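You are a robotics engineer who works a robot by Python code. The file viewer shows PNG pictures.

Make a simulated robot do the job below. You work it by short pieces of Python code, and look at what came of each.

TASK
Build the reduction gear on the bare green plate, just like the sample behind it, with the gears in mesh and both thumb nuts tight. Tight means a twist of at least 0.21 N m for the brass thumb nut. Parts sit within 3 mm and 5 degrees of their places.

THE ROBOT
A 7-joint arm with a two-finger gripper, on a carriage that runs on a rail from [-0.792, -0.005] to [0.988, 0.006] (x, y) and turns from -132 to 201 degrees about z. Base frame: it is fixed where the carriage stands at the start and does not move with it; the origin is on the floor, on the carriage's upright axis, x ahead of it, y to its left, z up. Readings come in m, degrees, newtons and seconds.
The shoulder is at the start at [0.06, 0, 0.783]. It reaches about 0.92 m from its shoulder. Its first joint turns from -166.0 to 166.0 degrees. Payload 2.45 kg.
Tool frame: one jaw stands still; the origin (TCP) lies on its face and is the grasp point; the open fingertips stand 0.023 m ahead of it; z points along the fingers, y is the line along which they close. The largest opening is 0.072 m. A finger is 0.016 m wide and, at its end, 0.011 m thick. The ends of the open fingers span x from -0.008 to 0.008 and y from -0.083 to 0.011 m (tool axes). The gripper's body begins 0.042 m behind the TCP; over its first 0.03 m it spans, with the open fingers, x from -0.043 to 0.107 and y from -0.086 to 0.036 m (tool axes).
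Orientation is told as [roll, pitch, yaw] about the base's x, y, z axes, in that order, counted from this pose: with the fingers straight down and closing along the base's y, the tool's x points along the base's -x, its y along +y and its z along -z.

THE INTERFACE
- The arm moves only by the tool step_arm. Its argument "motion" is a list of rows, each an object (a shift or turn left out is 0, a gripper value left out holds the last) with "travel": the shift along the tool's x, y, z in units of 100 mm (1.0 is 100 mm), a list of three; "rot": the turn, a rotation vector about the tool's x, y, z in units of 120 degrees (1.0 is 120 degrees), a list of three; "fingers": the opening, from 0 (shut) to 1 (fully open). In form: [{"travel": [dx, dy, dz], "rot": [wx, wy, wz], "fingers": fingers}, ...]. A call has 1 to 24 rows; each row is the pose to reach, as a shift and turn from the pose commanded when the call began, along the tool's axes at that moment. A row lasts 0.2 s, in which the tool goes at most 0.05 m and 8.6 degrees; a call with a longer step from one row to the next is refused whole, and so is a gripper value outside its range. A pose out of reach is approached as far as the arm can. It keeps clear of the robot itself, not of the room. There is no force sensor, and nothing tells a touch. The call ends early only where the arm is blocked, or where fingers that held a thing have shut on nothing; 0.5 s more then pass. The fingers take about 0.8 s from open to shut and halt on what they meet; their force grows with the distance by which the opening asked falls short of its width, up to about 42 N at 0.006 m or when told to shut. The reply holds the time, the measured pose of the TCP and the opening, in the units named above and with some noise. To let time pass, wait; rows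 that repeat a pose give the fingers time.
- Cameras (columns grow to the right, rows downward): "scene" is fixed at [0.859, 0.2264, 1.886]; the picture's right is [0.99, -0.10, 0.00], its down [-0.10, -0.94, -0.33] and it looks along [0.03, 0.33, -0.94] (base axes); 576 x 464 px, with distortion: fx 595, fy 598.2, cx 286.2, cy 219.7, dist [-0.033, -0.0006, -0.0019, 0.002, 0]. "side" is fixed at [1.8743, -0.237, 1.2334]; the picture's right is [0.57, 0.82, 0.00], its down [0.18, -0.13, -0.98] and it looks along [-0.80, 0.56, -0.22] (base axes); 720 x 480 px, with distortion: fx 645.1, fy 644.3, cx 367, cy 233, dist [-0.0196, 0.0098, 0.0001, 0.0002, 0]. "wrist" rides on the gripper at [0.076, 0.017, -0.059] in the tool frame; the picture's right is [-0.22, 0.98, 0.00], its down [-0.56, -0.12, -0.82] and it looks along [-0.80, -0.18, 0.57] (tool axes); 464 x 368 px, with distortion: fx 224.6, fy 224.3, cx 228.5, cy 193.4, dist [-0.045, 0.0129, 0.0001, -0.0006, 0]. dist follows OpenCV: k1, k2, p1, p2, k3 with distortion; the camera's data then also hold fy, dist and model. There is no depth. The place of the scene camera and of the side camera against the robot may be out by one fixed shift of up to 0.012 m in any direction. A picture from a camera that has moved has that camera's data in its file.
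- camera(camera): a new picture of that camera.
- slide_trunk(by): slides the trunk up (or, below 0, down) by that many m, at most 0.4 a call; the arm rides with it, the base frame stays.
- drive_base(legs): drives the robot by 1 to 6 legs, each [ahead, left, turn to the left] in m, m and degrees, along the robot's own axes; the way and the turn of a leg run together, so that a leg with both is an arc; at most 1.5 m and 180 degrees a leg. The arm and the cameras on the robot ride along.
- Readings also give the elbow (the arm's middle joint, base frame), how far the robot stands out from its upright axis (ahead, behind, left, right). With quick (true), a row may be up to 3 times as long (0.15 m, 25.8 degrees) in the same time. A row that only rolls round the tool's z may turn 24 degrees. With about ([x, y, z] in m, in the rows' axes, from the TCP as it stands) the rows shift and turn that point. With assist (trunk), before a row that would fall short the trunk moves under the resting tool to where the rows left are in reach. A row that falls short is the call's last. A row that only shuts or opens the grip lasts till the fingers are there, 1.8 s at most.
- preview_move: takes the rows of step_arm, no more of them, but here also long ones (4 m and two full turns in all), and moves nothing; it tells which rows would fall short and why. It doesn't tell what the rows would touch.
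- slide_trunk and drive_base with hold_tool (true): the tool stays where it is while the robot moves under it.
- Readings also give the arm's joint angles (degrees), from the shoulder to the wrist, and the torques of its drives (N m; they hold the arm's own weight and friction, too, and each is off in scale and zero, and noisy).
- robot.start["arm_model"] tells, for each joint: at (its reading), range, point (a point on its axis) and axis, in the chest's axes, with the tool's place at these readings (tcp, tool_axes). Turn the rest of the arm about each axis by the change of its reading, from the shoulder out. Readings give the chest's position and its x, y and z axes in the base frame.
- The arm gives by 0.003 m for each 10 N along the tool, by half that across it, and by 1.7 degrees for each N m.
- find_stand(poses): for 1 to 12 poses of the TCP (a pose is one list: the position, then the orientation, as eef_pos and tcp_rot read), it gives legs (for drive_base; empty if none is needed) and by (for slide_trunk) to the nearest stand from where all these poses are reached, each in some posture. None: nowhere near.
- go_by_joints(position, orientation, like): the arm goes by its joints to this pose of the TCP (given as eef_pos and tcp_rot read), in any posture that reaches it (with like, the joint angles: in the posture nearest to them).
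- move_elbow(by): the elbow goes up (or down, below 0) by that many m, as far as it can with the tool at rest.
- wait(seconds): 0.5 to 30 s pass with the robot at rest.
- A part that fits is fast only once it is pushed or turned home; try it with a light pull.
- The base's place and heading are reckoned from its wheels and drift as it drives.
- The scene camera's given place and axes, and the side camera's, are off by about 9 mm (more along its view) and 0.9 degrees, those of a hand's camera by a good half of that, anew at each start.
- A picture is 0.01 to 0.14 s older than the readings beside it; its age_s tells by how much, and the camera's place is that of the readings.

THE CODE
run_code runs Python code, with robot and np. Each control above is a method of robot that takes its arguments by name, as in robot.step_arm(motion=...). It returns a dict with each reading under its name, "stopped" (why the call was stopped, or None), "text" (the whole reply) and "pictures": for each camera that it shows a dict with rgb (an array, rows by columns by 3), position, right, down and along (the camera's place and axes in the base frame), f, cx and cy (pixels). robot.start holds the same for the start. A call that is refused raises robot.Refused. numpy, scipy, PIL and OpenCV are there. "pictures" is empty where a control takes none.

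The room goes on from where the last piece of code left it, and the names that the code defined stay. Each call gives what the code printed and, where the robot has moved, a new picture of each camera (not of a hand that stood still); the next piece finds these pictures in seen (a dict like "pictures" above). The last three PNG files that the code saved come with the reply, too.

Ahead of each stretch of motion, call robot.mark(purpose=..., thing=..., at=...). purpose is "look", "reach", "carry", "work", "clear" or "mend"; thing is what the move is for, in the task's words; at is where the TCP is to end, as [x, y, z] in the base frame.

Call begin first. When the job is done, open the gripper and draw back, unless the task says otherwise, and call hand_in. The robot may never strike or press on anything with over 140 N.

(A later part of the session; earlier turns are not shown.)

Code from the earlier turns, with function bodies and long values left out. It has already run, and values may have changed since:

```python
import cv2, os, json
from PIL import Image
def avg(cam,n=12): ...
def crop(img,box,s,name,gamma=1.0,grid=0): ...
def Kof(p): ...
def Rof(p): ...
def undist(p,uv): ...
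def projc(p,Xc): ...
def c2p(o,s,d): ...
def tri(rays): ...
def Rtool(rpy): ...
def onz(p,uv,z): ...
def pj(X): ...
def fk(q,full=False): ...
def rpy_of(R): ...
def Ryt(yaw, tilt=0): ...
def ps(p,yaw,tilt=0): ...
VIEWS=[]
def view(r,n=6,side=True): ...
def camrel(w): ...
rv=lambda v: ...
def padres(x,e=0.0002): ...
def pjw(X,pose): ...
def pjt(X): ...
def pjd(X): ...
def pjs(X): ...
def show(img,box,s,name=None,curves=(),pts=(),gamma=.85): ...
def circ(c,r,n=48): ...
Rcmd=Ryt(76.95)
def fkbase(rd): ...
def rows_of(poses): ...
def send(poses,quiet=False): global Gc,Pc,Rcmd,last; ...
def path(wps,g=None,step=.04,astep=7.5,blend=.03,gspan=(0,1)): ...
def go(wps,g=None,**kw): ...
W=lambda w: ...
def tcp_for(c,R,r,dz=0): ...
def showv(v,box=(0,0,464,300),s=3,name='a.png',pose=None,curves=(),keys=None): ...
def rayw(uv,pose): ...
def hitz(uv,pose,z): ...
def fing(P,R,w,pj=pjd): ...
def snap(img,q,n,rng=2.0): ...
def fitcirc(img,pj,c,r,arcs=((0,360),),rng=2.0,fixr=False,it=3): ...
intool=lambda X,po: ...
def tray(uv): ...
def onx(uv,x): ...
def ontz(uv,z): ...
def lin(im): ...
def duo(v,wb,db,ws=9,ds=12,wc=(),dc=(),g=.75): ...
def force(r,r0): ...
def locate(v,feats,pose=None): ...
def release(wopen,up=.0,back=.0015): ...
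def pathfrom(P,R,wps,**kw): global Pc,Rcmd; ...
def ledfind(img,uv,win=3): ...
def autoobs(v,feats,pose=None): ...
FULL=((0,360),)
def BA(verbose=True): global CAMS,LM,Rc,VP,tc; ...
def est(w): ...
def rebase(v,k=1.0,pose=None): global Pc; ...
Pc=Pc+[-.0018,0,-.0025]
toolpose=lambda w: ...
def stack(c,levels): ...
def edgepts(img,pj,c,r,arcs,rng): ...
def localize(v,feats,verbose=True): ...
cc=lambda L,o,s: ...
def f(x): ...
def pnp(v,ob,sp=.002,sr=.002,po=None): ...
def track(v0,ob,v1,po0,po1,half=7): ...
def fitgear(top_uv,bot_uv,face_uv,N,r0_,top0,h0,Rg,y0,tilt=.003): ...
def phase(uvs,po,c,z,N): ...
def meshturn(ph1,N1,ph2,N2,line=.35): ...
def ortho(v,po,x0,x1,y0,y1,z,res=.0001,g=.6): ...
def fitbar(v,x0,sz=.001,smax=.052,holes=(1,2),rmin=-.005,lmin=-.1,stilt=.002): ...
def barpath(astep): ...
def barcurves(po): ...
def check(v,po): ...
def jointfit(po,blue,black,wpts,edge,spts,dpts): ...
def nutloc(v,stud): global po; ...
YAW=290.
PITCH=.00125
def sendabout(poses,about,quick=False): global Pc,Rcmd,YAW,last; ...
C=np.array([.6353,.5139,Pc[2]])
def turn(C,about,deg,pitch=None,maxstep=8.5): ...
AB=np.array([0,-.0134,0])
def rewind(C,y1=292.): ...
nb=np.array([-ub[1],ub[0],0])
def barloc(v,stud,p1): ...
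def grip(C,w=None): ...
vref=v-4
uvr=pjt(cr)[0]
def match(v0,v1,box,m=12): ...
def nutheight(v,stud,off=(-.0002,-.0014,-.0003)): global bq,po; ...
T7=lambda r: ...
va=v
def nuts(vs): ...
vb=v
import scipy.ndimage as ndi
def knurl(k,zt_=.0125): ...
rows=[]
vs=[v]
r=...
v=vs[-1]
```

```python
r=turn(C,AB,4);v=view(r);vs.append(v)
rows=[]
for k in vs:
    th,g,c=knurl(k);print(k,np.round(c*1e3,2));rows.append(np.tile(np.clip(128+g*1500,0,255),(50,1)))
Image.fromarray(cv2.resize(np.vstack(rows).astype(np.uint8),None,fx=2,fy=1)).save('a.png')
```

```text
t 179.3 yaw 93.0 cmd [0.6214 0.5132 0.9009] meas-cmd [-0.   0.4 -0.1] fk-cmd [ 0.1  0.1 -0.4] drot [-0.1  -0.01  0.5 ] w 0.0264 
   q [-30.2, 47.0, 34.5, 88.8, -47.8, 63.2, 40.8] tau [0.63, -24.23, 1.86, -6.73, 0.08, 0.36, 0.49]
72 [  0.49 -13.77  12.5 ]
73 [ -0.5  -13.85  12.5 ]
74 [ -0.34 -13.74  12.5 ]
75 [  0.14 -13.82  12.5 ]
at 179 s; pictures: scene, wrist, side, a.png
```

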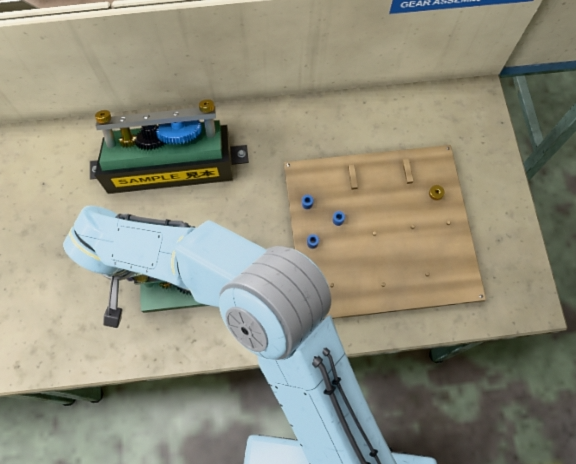

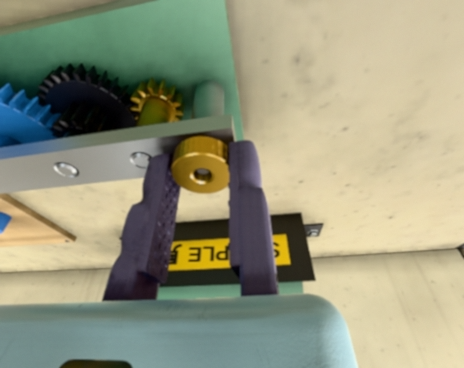

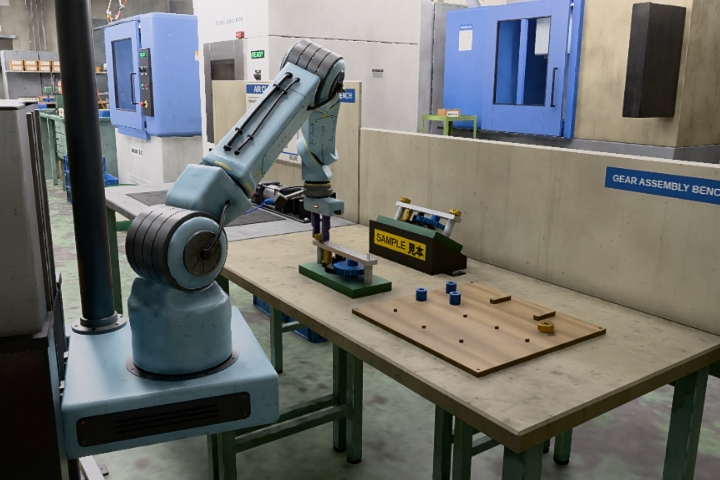

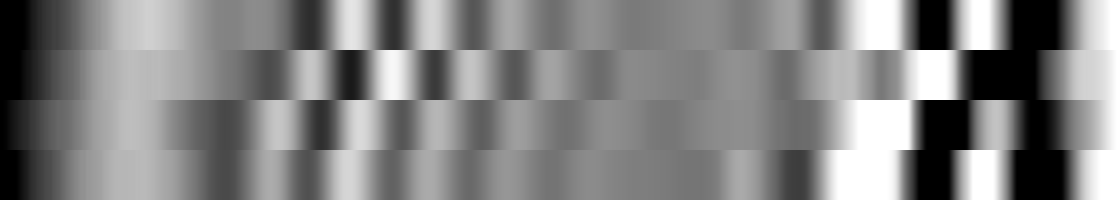

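```python
robot.mark(purpose='clear',thing='first thumb nut',at=Pc.tolist())
r=send([(Pc.copy(),Rcmd,W(.042))]);vn1=view(r)
RK=Ryt(160)
g=np.r_[(LM['nut2']+RK@[0,.0135,0]+[.0005,.0005,0])[:2],.8378];a=g+RK@[0,.006,0]+[0,0,.014]
robot.mark(purpose='reach',thing='second thumb nut',at=g.tolist())
R1=Rcmd.copy();p1=Pc+R1@[0,.002,0]+[0,0,.001]
pp=[(p1,R1,None)]+pathfrom(p1,R1,[([p1[0],p1[1],.945],R1),([.88,.56,.94],Ryt(122)),([a[0],a[1],.895],RK),(a+[0,0,.004],RK)],blend=.02)+[(a,RK,None)]
print(len(pp),robot.preview_move(motion=rows_of(pp))['text'])
r=send(pp);v=view(r)
po=est(VIEWS[v]);c,rr,e=fitcirc(VIEWS[v]['rgbf'],lambda X:pjw(X,po),LM['nut2']+[.001,.0005,0],.0136,FULL,rng=4,it=4);print(c,rr,e,intool(c,po)*1e3,(po[0]-Pc)*1e3)
cv=stack(c,[(c[2],rr),(c[2]-.0105,.014)])
duo(v,(120,80,280,200),(300,220,345,265),ws=5,ds=13,wc=[pjw(x,po) for x in cv])
```

```text
t 179.8 cmd [0.6214 0.5132 0.9009] meas-cmd [-0.3  0.4 -0.1] fk-cmd [ 0.6 -1.7  0.1] drot [-0.11  0.09 -0.  ] w 0.0421 
   q [-30.2, 47.0, 34.5, 88.8, -47.7, 63.2, 41.3] tau [0.41, -23.96, 2.03, -5.88, -0.15, 0.24, 0.1]
20 every row is in reach
t 184.3 cmd [1.1893 0.6152 0.8518] meas-cmd [ 1.3 -1.9  0.5] fk-cmd [ 1.1 -3.7 -0.2] drot [-0.16 -0.15 -0.1 ] w 0.0421 
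   q [32.6, 56.5, 42.7, 85.3, -61.3, 65.4, -78.2] tau [-0.55, -25.39, 4.5, -5.44, 0.03, -0.03, 0.12]
[1.1975 0.6324 0.8257] 0.013567086270146071 0.5056453779963392 [  0.5152 -20.8816  25.7689] [ 0.5287 -2.1439 -0.3297]
at 184 s; pictures: scene, wrist, side, a.png
```

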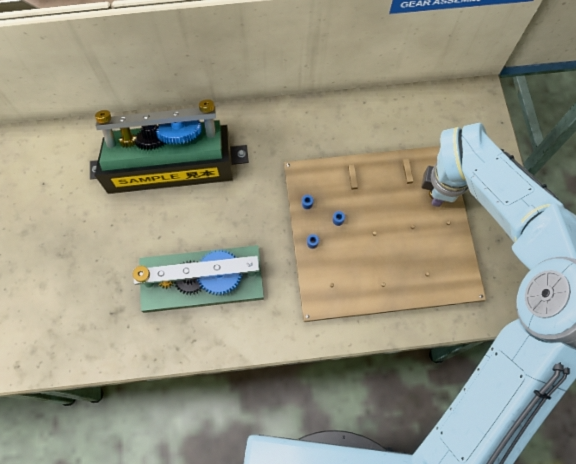

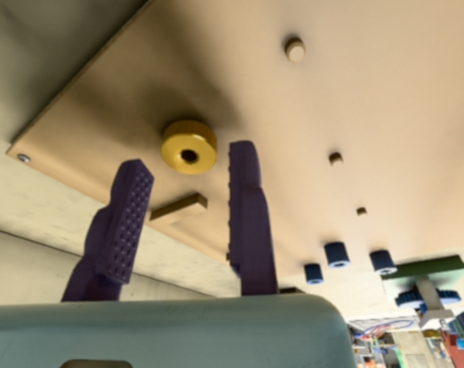

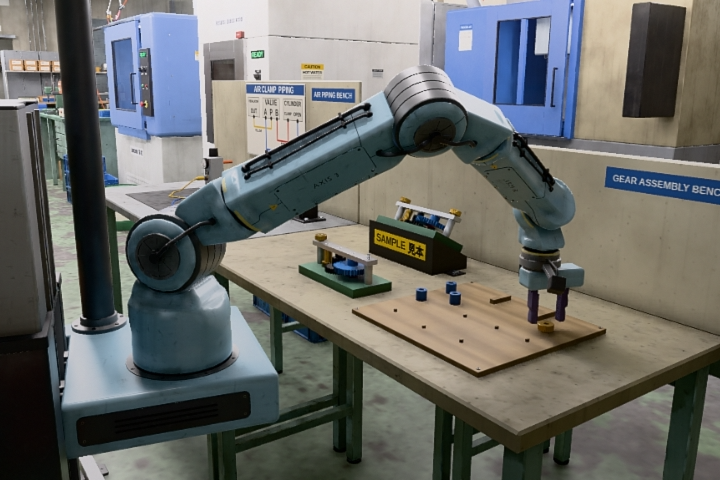

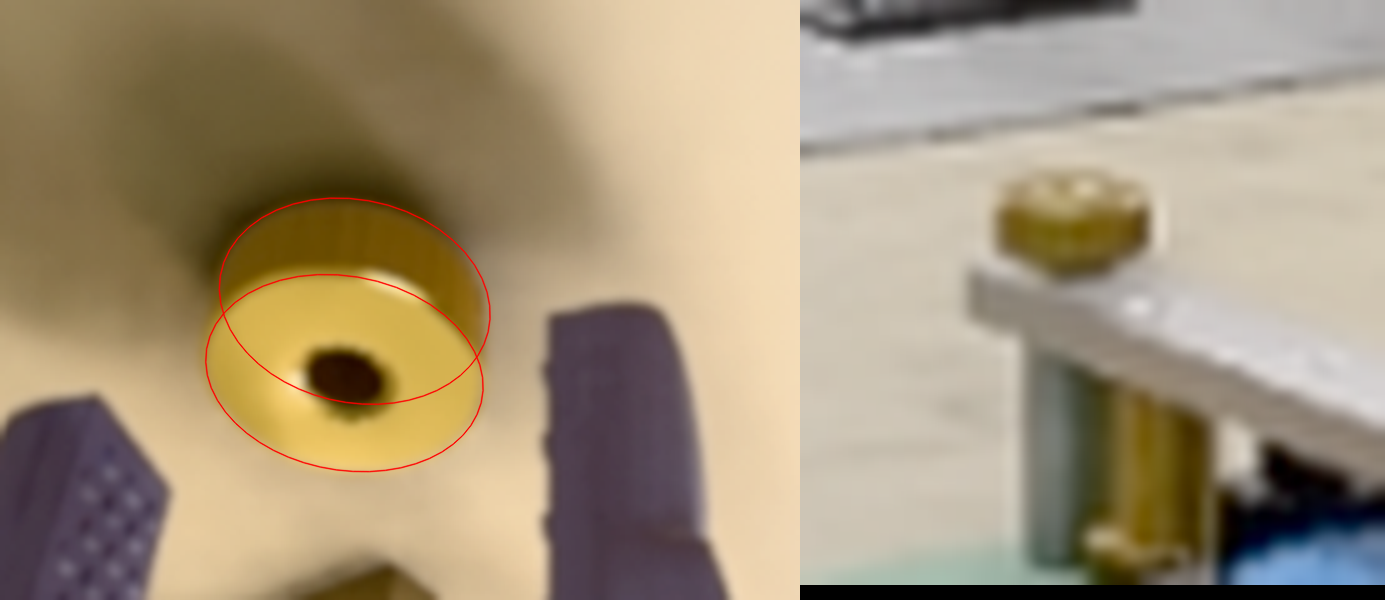

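```python
tg=np.array([1.1930,.6205,.8378])
r=send(path([(tg+RK@[0,.0015,0],RK)],step=.012)+[(tg,RK,None),(tg,RK,0)]);v=view(r);vg=v
po=est(VIEWS[v]);zn=po[0][2]-.8257+.0003;print(po[0],zn)
wn=r['gripper_width'];assert .025<wn<.029
sh,mx=match(vref,v,(162,135,228,198));c=ontz(uvr+sh,zn);print(c*1e3,mx)
c,rr,e=fitcirc(VIEWS[v]['rgbf'],pjt,c,.0134,((-70,70),(130,230)),rng=2.5,it=4);print(c*1e3,rr,e)
HN=c+[0,0,.0142];RN=Ryt(276)
tg=LM['pRt']+[.0005,.0005,.024]-RN@HN
robot.mark(purpose='carry',thing='second thumb nut',at=(tg-[0,0,.029]).tolist())
pp=path([(Pc+[0,0,.06],Ryt(165)),([tg[0]+.01,tg[1],.955],RN),(tg,RN)],blend=.02,astep=8.4)
print(len(pp),robot.preview_move(motion=rows_of(pp))['text'])
r=send(pp);v=view(r);r0=r;vq=v
A=showv(v,(0,0,464,240),3,'b.png',keys=['k1','k2','k3','kR','pRt','FR','BR','BL','FL','tFL','c1'],curves=[pjt(circ(c,rr))])
```

```text
t 186.0 cmd [1.193  0.6205 0.8378] meas-cmd [ 0.  -1.7  0.6] fk-cmd [ 0.9 -2.7 -0.1] drot [-0.16 -0.15 -0.2 ] w 0.0265 
   q [31.9, 58.3, 41.9, 83.7, -61.6, 64.7, -78.3] tau [-0.18, -25.77, 4.56, -5.43, -0.05, -0.02, 0.13]
[1.1932 0.6193 0.8375] 0.012104425993370726
[ -0.9287 -13.8421  12.1044] 0.5757001042366028
[ -0.9061 -13.1372  12.1044] 0.013672973986979722 0.6256737864754005
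17 every row is in reach
t 189.9 cmd [0.8379 0.517  0.9357] meas-cmd [-1.1  1.5 -2. ] fk-cmd [-1.2 -0.4 -0.8] drot [-0.19 -0.12  0.  ] w 0.026 
   q [13.6, 47.3, 66.5, 109.0, -70.5, 70.9, -143.4] tau [-0.02, -19.13, 6.06, -4.84, 0.16, -0.09, 0.1]
{'k2': (121, 408), 'k3': (354, 380), 'kR': (633, 348), 'pRt': (630, 385), 'FR': (725, 373), 'FL': (71, 447), 'tFL': (950, 436)}
at 190 s; pictures: scene, wrist, side, b.png
```

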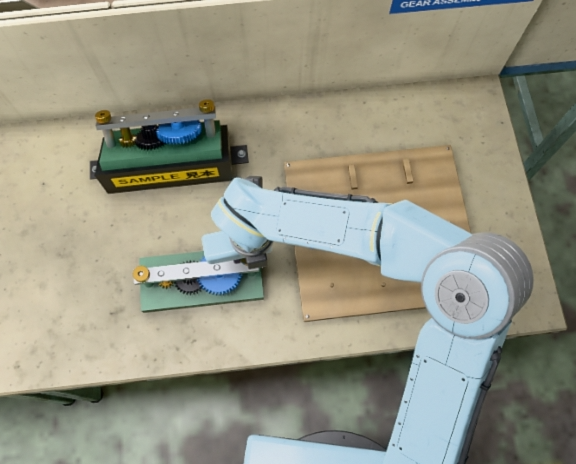

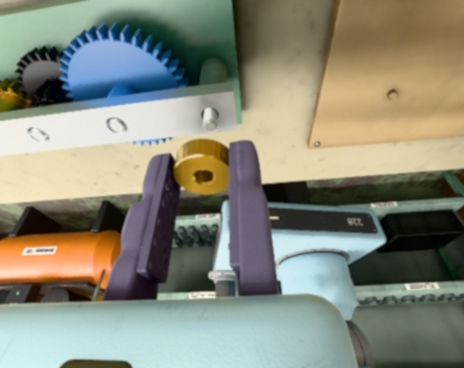

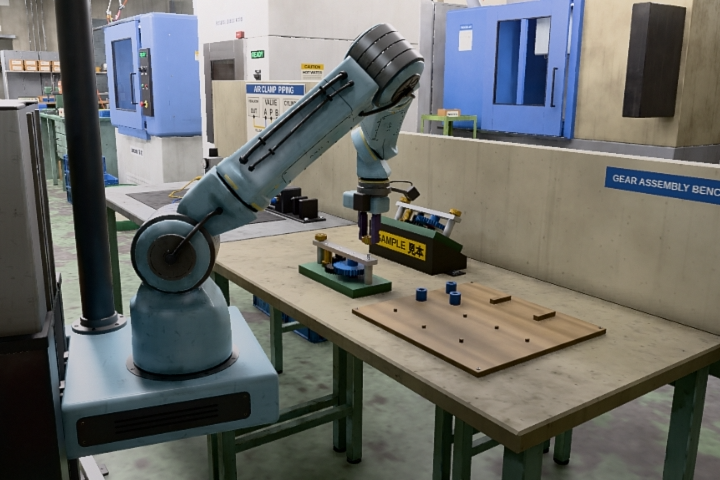

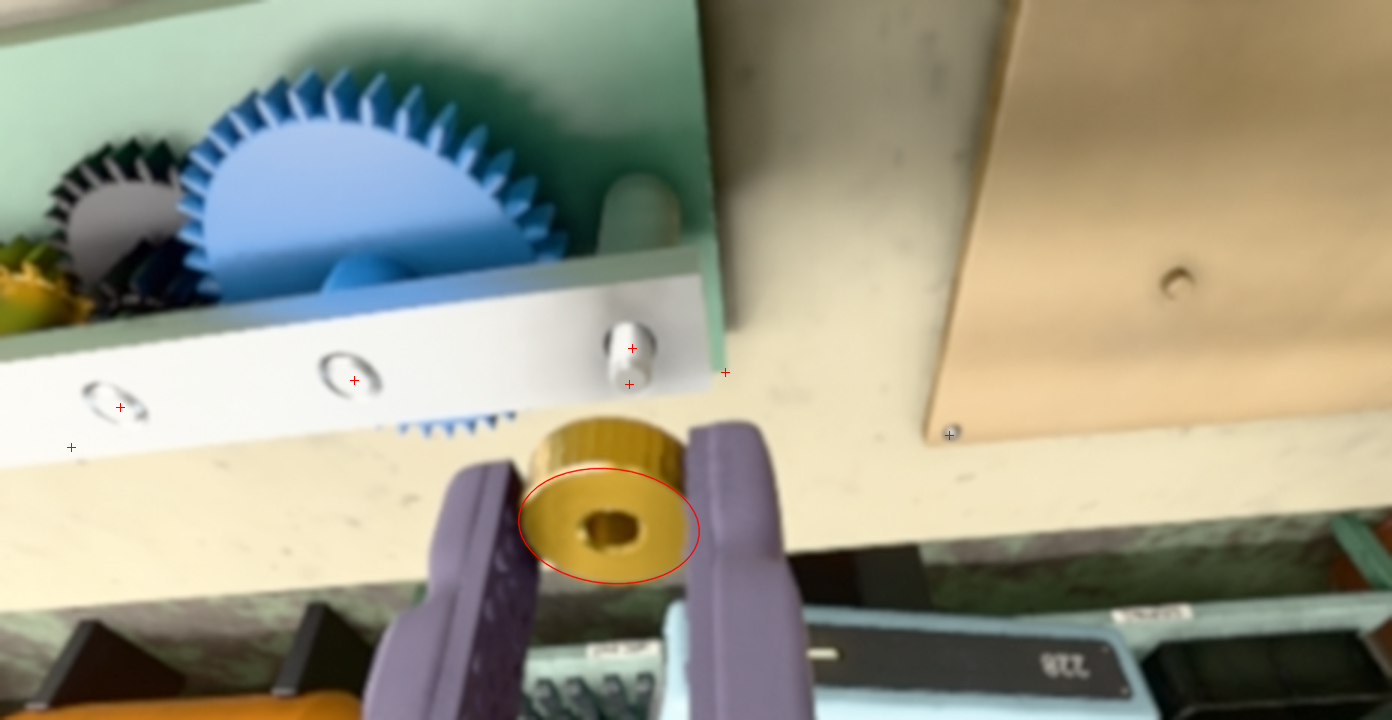

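```python
sh,mx=match(vref,v,(162,135,228,198));c1_=ontz(uvr+sh,zn);print(c1_*1e3,mx)
c,rr,e=fitcirc(VIEWS[v]['rgbf'],pjt,c,.0134,((-70,70),(130,230)),rng=1.5,it=4);print(c*1e3,rr,e, ontz(cc((610,530),(0,0),3),zn)*1e3)
HN=np.array([(c[0]+c1_[0])/2,-.0130,zn+.0142])
obq=c2p((0,0),3,dict(k2=(115,404),k3=(351,376),kR=(630,344),pRt=(629,378),FR=(725,371),tFL=(952,432),peg1=(1178,288)))
pq=pnp(v,obq,.0012,.002);d=LM['pRt']-(pq[0]+pq[1]@HN);tr=est(VIEWS[v])[0]-Pc;print(d*1e3,'transient',tr*1e3)
r=go([(Pc+d+tr*.9+[0,0,.004],RN)],step=.008);v=view(r);r0=r
b=nutloc(v,'pRt')
cv=[circ(b,.008),circ(b+[0,0,.0037],.0142),circ(LM['pRt'],.004),circ(LM['kR'],.005),circ(LM['k3'],.006)]
duo(v,(80,80,270,200),(345,220,395,275),ws=4,ds=10,wc=[pjw(x,po) for x in cv],dc=[pjd(x) for x in cv[:3]])
```

```text
[ -1.7463 -13.9276  12.1044] 0.878352701663971
[ -1.2826 -12.8555  12.1044] 0.013510698554978315 0.22816219855785688 [ -0.3888 -12.9302  12.1044]
  pnp shift [-0.92  1.27  3.75] [ 0.11 -1.58  0.99] +- [0.3  0.51 0.76] res [ 0.1  0.2  0.7 -0.1 -0.  -0.2 -0.1  0.2 -3.5 -0.2 -6.6 -0.1 91.3  0.2]
[  1.0439  -2.1061 -26.007 ] transient [-1.6678  1.1631 -1.3726]
t 190.9 cmd [0.8375 0.516  0.9125] meas-cmd [-1.2 -0.3 -1.2] fk-cmd [-0.2 -2.1  0.2] drot [-0.1  -0.01 -0.3 ] w 0.026 
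   q [12.8, 48.8, 64.7, 110.7, -72.1, 67.9, -140.3] tau [0.1, -19.32, 5.68, -3.49, 0.27, 0.09, 0.07]
   k2 0.37 [-4.  4.];   k3 0.79 [-4.  2.];   kR 0.78 [-4.  -2.5];   pRt 0.49 [-3.25 -4.  ];   FR 0.40 [-4. -4.];   tFL 0.61 [4.   0.25];   peg1 0.32 [-4. -1.];
Traceback (most recent call last):
  File "code73", line 7, in nutloc
    ob=track(vq,obq,v,pq,p1,half=9);po=pnp(v,ob,.0007,.0015,p1);b=po[0]+po[1]@HN;d=LM[stud]-b;print('needed',d*1e3);return b
                                       ~~~^^^^^^^^^^^^^^^^^^^^^
  File "code44", line 5, in pnp
    s=least_squares(lambda x:np.r_[(pjw([LM[k] for k in ks],f(x))-np.array([ob[k] for k in ks])).ravel()/.3,x[:3]/sp,x[3:]/sr],np.zeros(6),x_scale=.001,loss='soft_l1',f_scale=2)
  File "code44", line 5, in <lambda>
    s=least_squares(lambda x:np.r_[(pjw([LM[k] for k in ks],f(x))-np.array([ob[k] for k in ks])).ravel()/.3,x[:3]/sp,x[3:]/sr],np.zeros(6),x_scale=.001,loss='soft_l1',f_scale=2)
                                    ~~~^^^^^^^^^^^^^^^^^^^^^^^^^^
  File "code14", line 6, in pjw
    def pjw(X,pose): return projc(W0,(np.atleast_2d(X)-(pose[0]+pose[1]@tc))@(pose[1]@Rc))
                                      ~~~~~~~~~~~~~~~~^^~~~~~~~~~~~~~~~~~~~
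ValueError: operands could not be broadcast together with shapes (1,0) (3,)
at 191 s; pictures: scene, wrist, side
```

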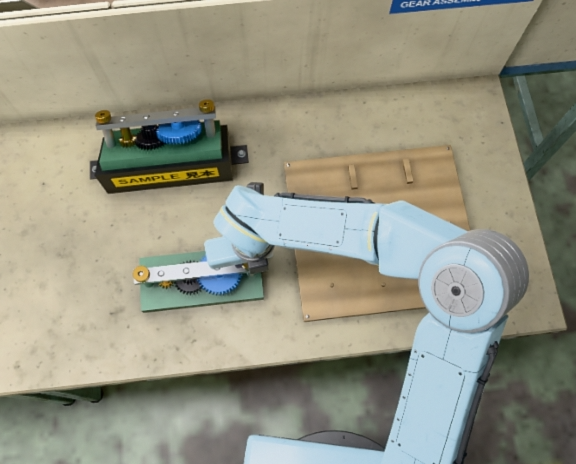

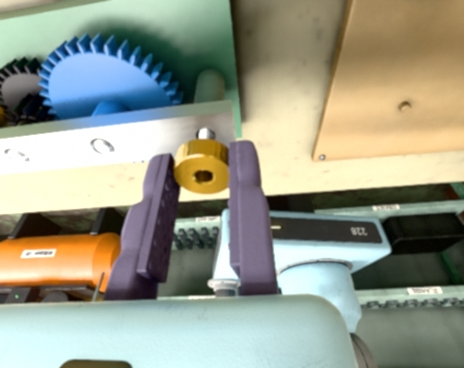

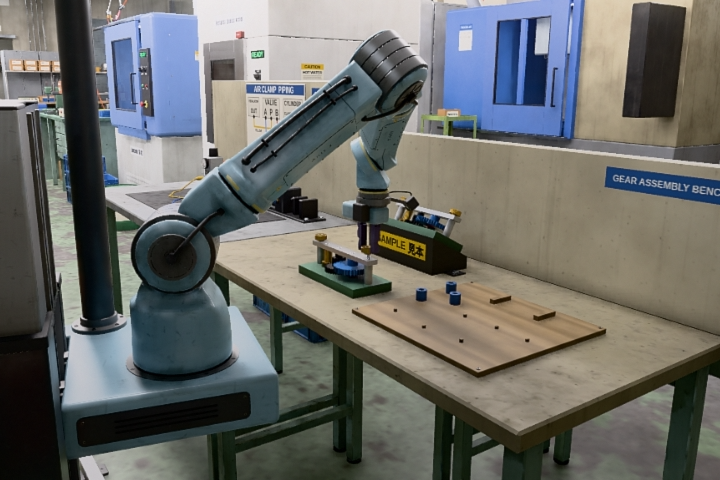

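```python
obq.pop('peg1');pq=pnp(vq,obq,.0012,.002);HN=np.array([-.0014,-.0130,zn+.0142])
pe=est(VIEWS[v]);p1=(pe[0]+pq[0]-est(VIEWS[vq])[0],pe[1])
pa,_=barloc(vq,'pRt',pq);po,bq=barloc(v,'pRt',p1);print('needed (edges)',(LM['pRt']-(po[0]+po[1]@HN))*1e3,'edge fit bias',(pa[0]-pq[0])*1e3)
try: b=nutloc(v,'pRt')
except Exception as ex: print(ex)
b=po[0]+po[1]@HN
cv=[circ(b,.008),circ(b+[0,0,.0037],.0142),circ(LM['pRt'],.004),circ(LM['kR'],.005),circ(LM['k3'],.006)]
duo(v,(80,80,270,200),(345,220,395,275),ws=4,ds=10,wc=[pjw(x,po) for x in cv],dc=[pjd(x) for x in cv[:3]])
```

```text
pnp shift [-0.03 -1.49 -0.32] [ 0.01 -0.01 -0.08] +- [0.17 0.21 0.23] res [ 0.1  0.1 -0.2 -0.1  0.5 -0.3 -0.2  0.5  0.1 -0.5 -0.3  0.3]
  barloc [0.38 0.41 0.21] 0.72
  barloc [0.37 0.33 0.33] 0.69
needed (edges) [ 0.2742  2.556  -0.7208] edge fit bias [0.3752 0.4064 0.2066]
   k2 0.96 [ 0.25 -0.5 ];   k3 0.98 [-0.5  -0.75];   kR 0.78 [-0.5 -3.5];   pRt 0.46 [-0.5 -4. ];   FR 0.28 [-1.25 -4.  ];   tFL 0.98 [-1.  -0.5];
  pnp shift [0.36 0.02 0.67] [-0.04 -0.04 -0.03] +- [0.24 0.19 0.21] res [-0.  -0.   0.  -0.1  0.1  0.2]
needed [ 0.2379  2.8752 -1.0358]
at 191 s; pictures: a.png
```

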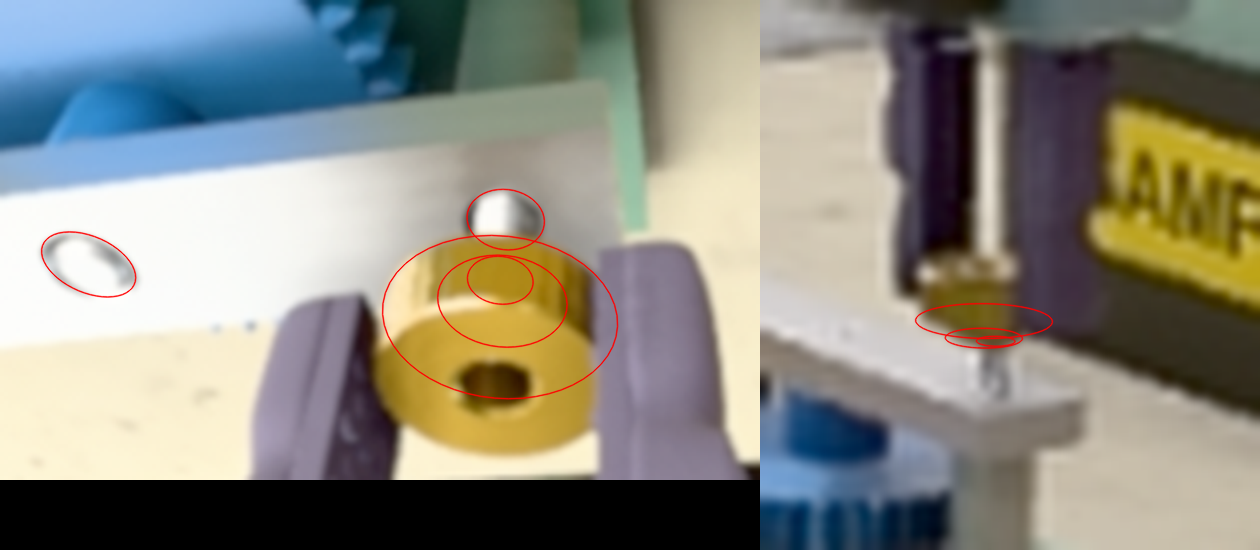

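```python
p=Pc+[.0001,.0026,.0006]
r=send([(p,RN,None),(p-[0,0,.0005],RN,None),(p-[0,0,.0025],RN,None),(p-[0,0,.005],RN,None),(p-[0,0,.007],RN,None)]);F=force(r,r0);v=view(r)
pe=est(VIEWS[v]);p1=(pe[0]+pq[0]-est(VIEWS[vq])[0],pe[1]);po,bq=barloc(v,'pRt',p1);print('needed (edges)',(LM['pRt']-(po[0]+po[1]@HN))*1e3)
X,c,rr=nutheight(v,'pRt',(.0003,-.0012,0))
duo(v,(80,80,270,200),(345,220,395,275),ws=4,ds=10)
```

```text
t 192.0 cmd [0.8376 0.5186 0.9061] meas-cmd [-0.4 -0.8  0.9] fk-cmd [ 0.7 -2.6  0.6] drot [-0.21  0.08 -0.3 ] w 0.026 
   q [12.5, 49.4, 64.0, 110.5, -72.4, 67.5, -140.0] tau [-0.52, -17.75, 4.78, -3.67, 0.12, 0.11, 0.03]
   F on tool [ 0.6 -0.9  4.1] dtau7 -0.04
  barloc [0.59 0.76 0.72] 0.78
needed (edges) [-0.8237  0.0245  4.7774]
  barloc [0.26 0.48 0.41] 0.75
  nut top z 0.8945  gap to bar 6.14 mm miss [ 0.2 -0.1] in tool [ -1.4 -13.6  12.4] match 0.87
at 192 s; pictures: scene, wrist, side, a.png
```

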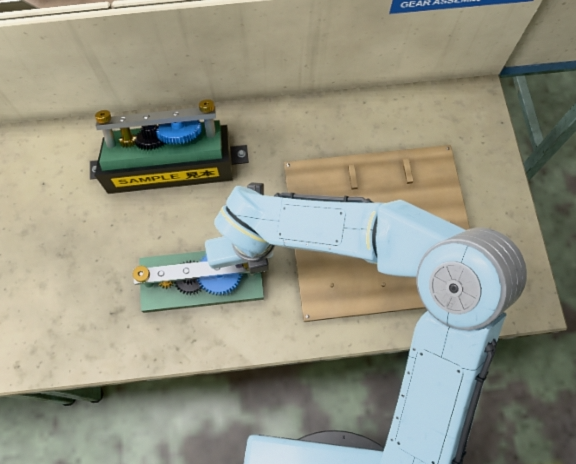

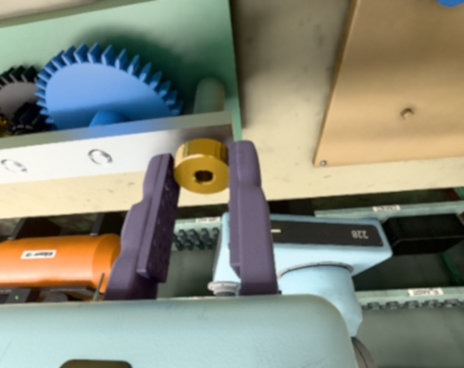

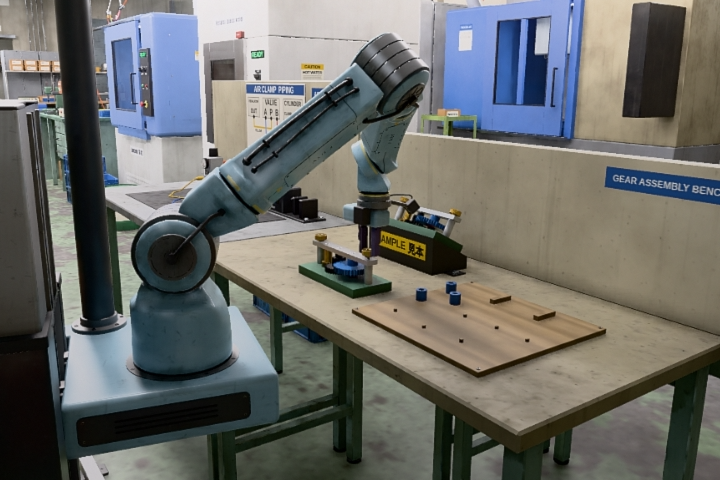

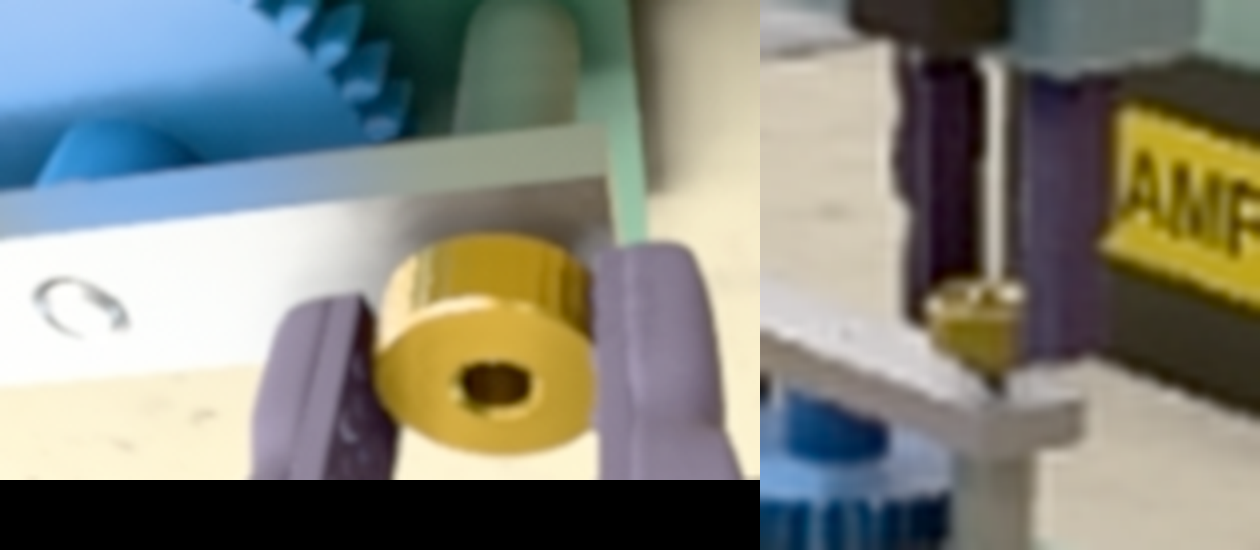

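```python
YAW=276.;AB1=np.array([HN[0],HN[1],0]);C=np.array([.8250,.5150,.9058])
robot.mark(purpose='work',thing='second thumb nut',at=(C-Ryt(-62)@AB1).tolist())
r=turn(C,AB1,338,maxstep=14.8);view(r)
C[2]=.9055
r=rewind(C,288.);v=view(r)
X,c,rr=nutheight(v,'pRt',(.0003,-.0010,0))
duo(v,(80,80,270,200),(345,220,395,275),ws=4,ds=9,wc=[pjt(circ(c,rr))])
```

```text
t 197.2 yaw -62.0 cmd [0.8358 0.5223 0.9046] meas-cmd [0.2 0.2 1.4] fk-cmd [-0.1  0.3  0.4] drot [ 0.04  0.14 -0.4 ] w 0.026 
   q [-30.5, 31.9, -0.9, 109.7, -10.6, 44.5, 156.8] tau [1.01, -18.17, -2.38, -5.73, -0.1, 0.12, 0.01]
t 201.7 yaw 288.0 cmd [0.8412 0.5203 0.9055] meas-cmd [0.  0.4 0. ] fk-cmd [-1.2  0.4 -0.8] drot [0.1  0.03 0.3 ] w 0.0351 
   q [13.1, 50.3, 64.8, 110.3, -73.9, 68.2, -152.4] tau [-0.83, -19.49, 6.0, -4.64, 0.07, -0.11, 0.1]
  barloc [-0.29 -0.59 -1.37] 0.50
  nut top z 0.8928  gap to bar 4.40 mm miss [-0.1  0. ] in tool [  0.5 -16.5  10.9] match 0.96
at 202 s; pictures: scene, wrist, side, a.png
```

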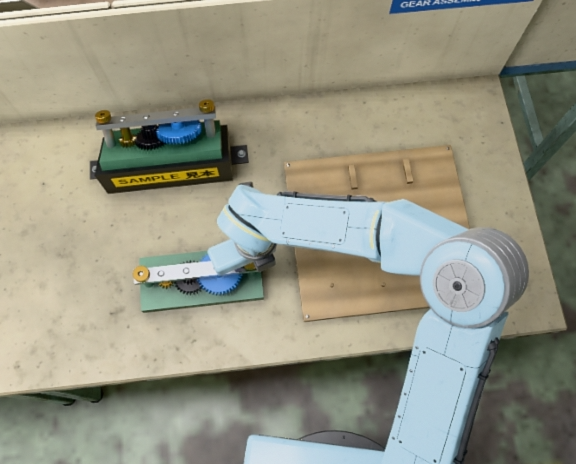

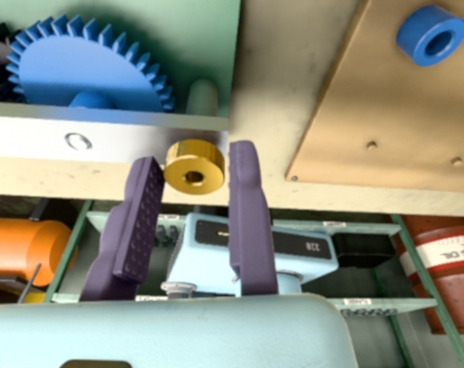

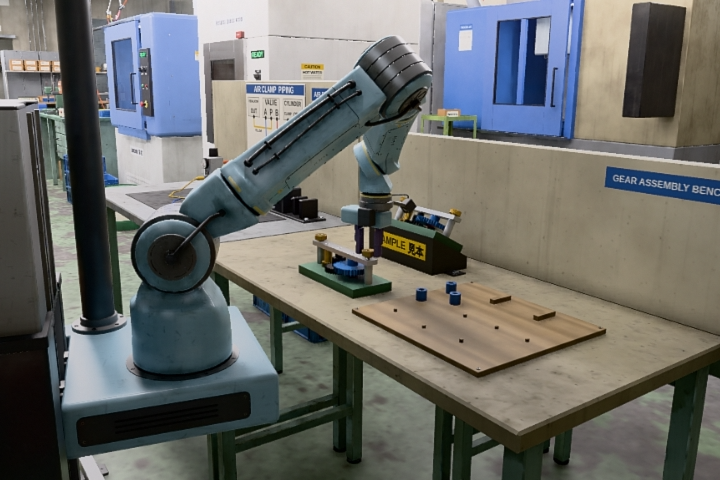

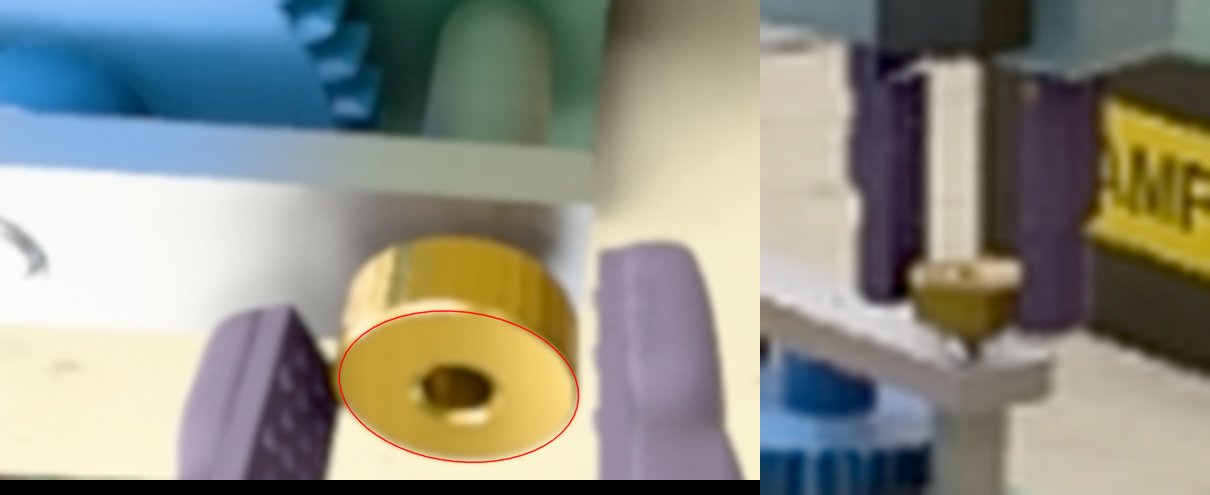

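```python
C[:2]=[.8249,.5149];C[2]=.9052
for i in range(2):
    r=grip(C)
    r=turn(C,AB,YAW+63,maxstep=17);view(r)
    if abs(T7(r))>.2: break
    r=rewind(C,292.);v=view(r)
    X,c,rr=nutheight(v,'pRt',(.0001,-.0013,-.0006))
duo(v,(80,80,270,200),(345,220,395,275),ws=4,ds=9,wc=[pjt(circ(c,rr))])
```

```text
t 202.5 yaw 288.0 cmd [0.8376 0.519  0.9052] meas-cmd [-1.   0.2  0.7] fk-cmd [-0.4 -0.7 -0.2] drot [ 0.03 -0.1  -0.2 ] w 0.0273 
   q [12.8, 50.1, 64.8, 110.6, -73.8, 68.0, -151.4] tau [-0.24, -19.27, 5.32, -4.63, -0.08, 0.14, 0.09]
t 207.4 yaw -63.0 cmd [0.8368 0.521  0.904 ] meas-cmd [-0.1 -0.9  0.2] fk-cmd [-0.7 -0.4 -0.2] drot [ 0.18  0.09 -0.5 ] w 0.0268 
   q [-29.9, 31.8, 0.0, 110.2, -11.4, 44.0, 158.8] tau [-0.34, -18.48, -0.4, -4.07, 0.32, 0.48, -0.02]
t 211.9 yaw 292.0 cmd [0.8407 0.5213 0.904 ] meas-cmd [-0.4 -0.1  0.3] fk-cmd [-0.7 -0.1  0.3] drot [ 0.32  0.02 -0.  ] w 0.0352 
   q [14.3, 52.5, 67.7, 110.3, -77.4, 71.0, -155.1] tau [-0.12, -19.74, 6.25, -3.88, 0.21, -0.08, 0.09]
  barloc [-0.04  0.04  0.21] 0.74
  nut top z 0.8918  gap to bar 3.38 mm miss [ 0.7 -0. ] in tool [  0.2 -16.   12.2] match 0.91
t 213.2 yaw 292.0 cmd [0.8373 0.5199 0.904 ] meas-cmd [-0.2 -0.2 -0.2] fk-cmd [-1.2  0.1  0.7] drot [-0.02 -0.22  0.1 ] w 0.027 
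   q [13.7, 52.4, 67.6, 110.2, -77.3, 71.2, -155.0] tau [-2.01, -19.27, 7.65, -3.45, 0.71, -0.06, 0.05]
t 217.9 yaw -63.0 cmd [0.8368 0.521  0.9027] meas-cmd [-0.4 -0.5  0.1] fk-cmd [-0.7 -0.3  0.3] drot [ 0.   0.  -0.3] w 0.027 
   q [-26.7, 32.0, 4.3, 110.1, -15.2, 44.2, 162.0] tau [-1.71, -20.21, -0.02, -5.24, 0.32, 0.33, 0.08]
t 222.4 yaw 292.0 cmd [0.8407 0.5213 0.9027] meas-cmd [-1.1  0.4 -0.5] fk-cmd [-0.6  0.3 -0.6] drot [-0.06 -0.13  0.2 ] w 0.0353 
   q [14.0, 52.5, 67.1, 110.1, -76.9, 70.7, -155.5] tau [-0.5, -20.21, 6.24, -4.17, 0.07, -0.05, 0.01]
  barloc [-0.16  0.11  0.56] 0.56
  nut top z 0.8904  gap to bar 2.04 mm miss [ 0.3 -0. ] in tool [  0.1 -16.5  11.7] match 0.92
at 222 s; pictures: scene, wrist, side, a.png
```

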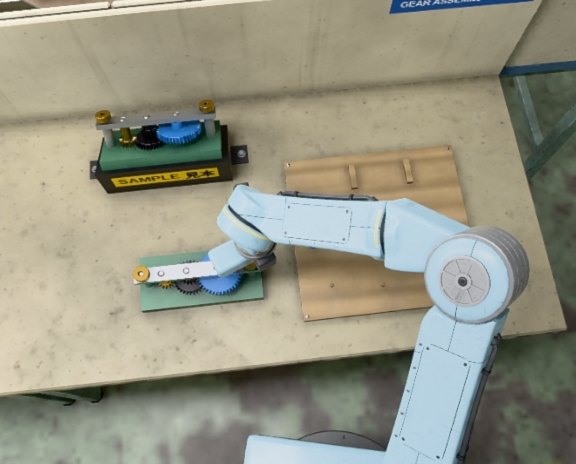

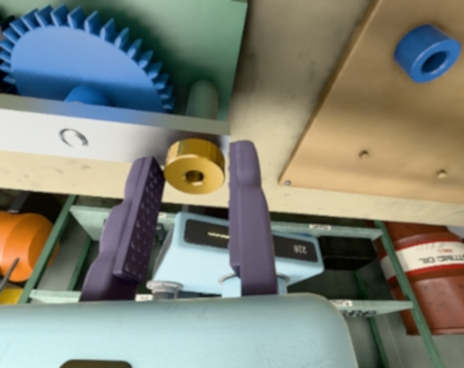

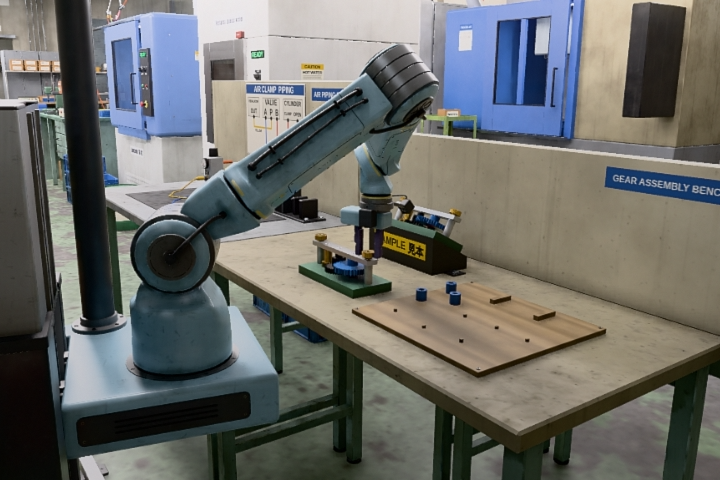

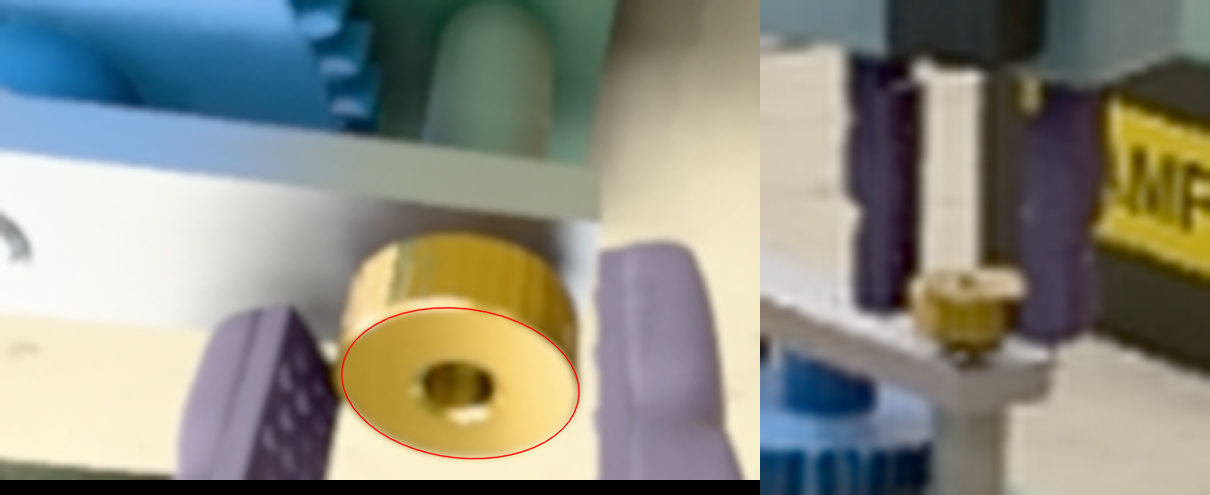

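```python
nb=-nb
try: Xs,_,_=nutheight(vn1,'pLt',(0,0,0))
finally: nb=-nb
left=(X[2]-Xs[2])/PITCH*360;print('turn left',left)
C[:2]=[.8245,.5148]
r=grip(C)
r=turn(C,AB,float(np.clip(left-60,200,320)),maxstep=17);vs=[view(r)]
while abs(T7(r))<.13 and YAW>-55:
    r=turn(C,AB,min(36,YAW+64));vs.append(view(r))
v=vs[-1];rows=[]
for k in vs:
    th,g,c=knurl(k);print(k,np.round(c*1e3,2));rows.append(np.tile(np.clip(128+g*1500,0,255),(50,1)))
Image.fromarray(cv2.resize(np.vstack(rows).astype(np.uint8),None,fx=2,fy=1)).save('b.png');nuts(vs[-3:])
```

```text
barloc [-0.37  0.41 -0.24] 0.55
  nut top z 0.8887  gap to bar 0.26 mm miss [-0.1  0. ] in tool [  0.7 -13.2  11.6] match 0.85
turn left 512.8748109957684
t 223.3 yaw 292.0 cmd [0.8369 0.5198 0.9027] meas-cmd [1.  0.5 1. ] fk-cmd [-0.5  0.  -0.4] drot [ 0.04 -0.09 -0.  ] w 0.027 
   q [13.5, 52.3, 67.0, 110.3, -76.9, 70.5, -154.7] tau [-2.14, -18.76, 7.68, -3.28, 0.68, -0.04, 0.0]
t 227.7 yaw -28.0 cmd [0.8308 0.5266 0.9016] meas-cmd [ 0.3 -0.5 -0.6] fk-cmd [ 0.3 -0.2 -1. ] drot [ 0.05  0.09 -0.4 ] w 0.027 
   q [-18.8, 33.7, 15.5, 108.8, -25.1, 45.5, 135.7] tau [-0.83, -20.09, 0.13, -3.58, 0.3, 0.92, 0.09]
t 229.1 yaw -64.0 cmd [0.8365 0.5207 0.9015] meas-cmd [-0.4  0.   1.1] fk-cmd [-0.   0.5 -0.5] drot [ 0.18  0.09 -0.3 ] w 0.027 
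   q [-28.8, 32.1, 1.4, 110.3, -12.5, 43.4, 160.9] tau [-1.21, -19.46, 0.3, -4.97, 0.4, 0.37, 0.11]
88 [ -0.4  -13.46  12.5 ]
89 [ -0.51 -13.79  12.5 ]
at 229 s; pictures: scene, wrist, side, b.png, a.png
```

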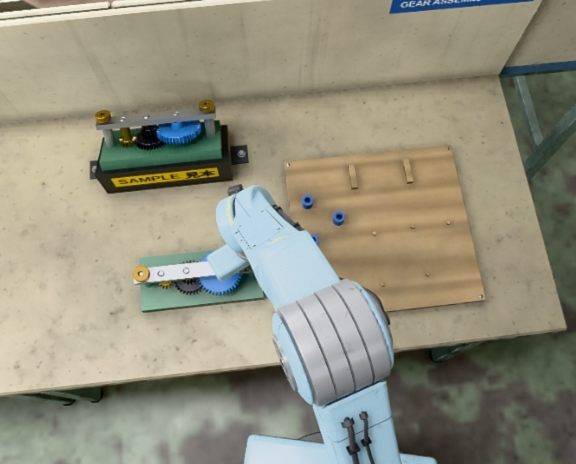

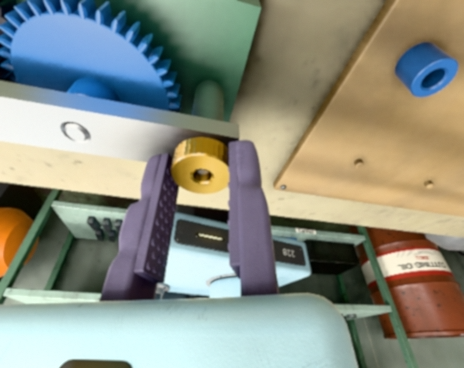

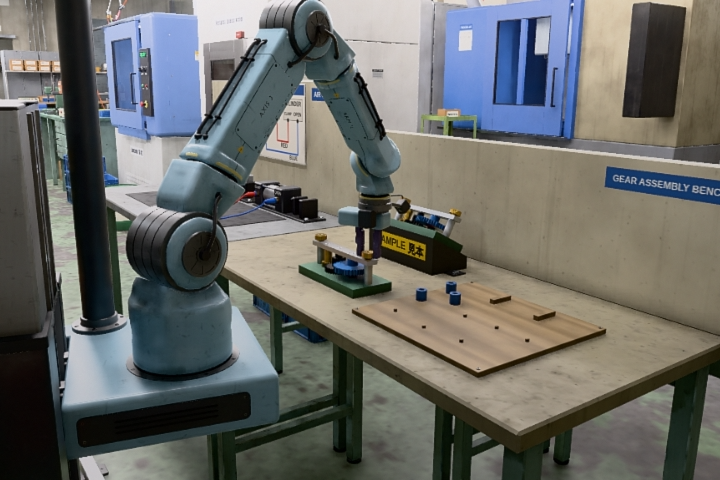

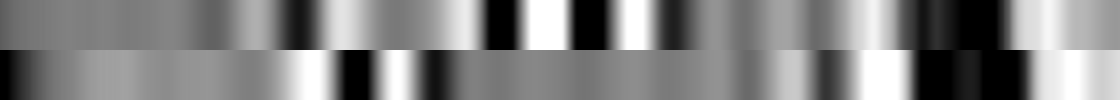

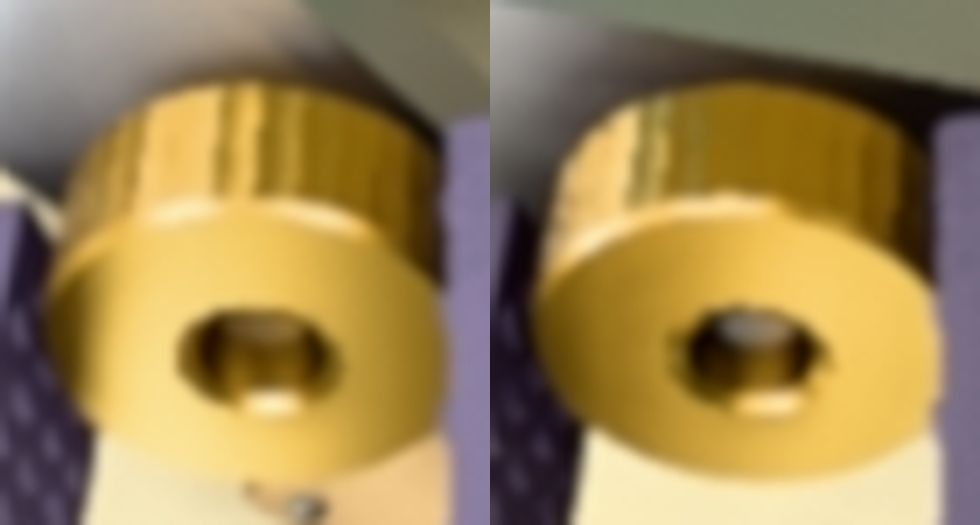

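```python
X,c,rr=nutheight(v,'pRt',(.0001,-.0005,-.0003))
C[:2]=[.8249,.5149];C[2]=.9012
r=rewind(C,176.);view(r)
r=grip(C,0);view(r)
r=turn(C,AB,51);vs=[view(r)]
while abs(T7(r))<.12 and YAW>-10:
    r=turn(C,AB,25);vs.append(view(r))
v=vs[-1];nuts(vs[-3:])
```

```text
barloc [-0.34 -1.52 -1.05] 0.63
  nut top z 0.8889  gap to bar 0.47 mm miss [-0.5 -0. ] in tool [  1.  -13.2  11.1] match 0.85
t 232.5 yaw 176.0 cmd [0.8237 0.4979 0.9012] meas-cmd [-1.7 -0.6  0. ] fk-cmd [-0.5 -0.4 -1. ] drot [-0.09  0.11  0.1 ] w 0.0347 
   q [5.0, 41.7, 52.5, 113.9, -60.2, 55.7, -40.5] tau [0.01, -19.23, 4.35, -5.28, 0.03, 0.09, 0.1]
t 233.4 yaw 176.0 cmd [0.824  0.5015 0.9012] meas-cmd [-0.9 -0.5  0. ] fk-cmd [-1.1 -0.1 -0.2] drot [ 0.01  0.2  -0.1 ] w 0.027 
   q [4.9, 41.9, 52.4, 113.2, -60.2, 56.0, -40.8] tau [-0.42, -18.16, 4.69, -3.22, 0.42, 0.37, 0.01]
t 235.0 yaw 125.0 cmd [0.8139 0.5072 0.901 ] meas-cmd [-0.3 -1.3 -0.8] fk-cmd [-0.3  0.3 -0.1] drot [0.25 0.17 0.1 ] w 0.027 
   q [-2.1, 38.7, 43.0, 111.5, -51.1, 51.7, 5.0] tau [-0.08, -19.42, 2.44, -4.4, 0.34, 0.73, 0.29]
at 235 s; pictures: scene, wrist, side, a.png
```

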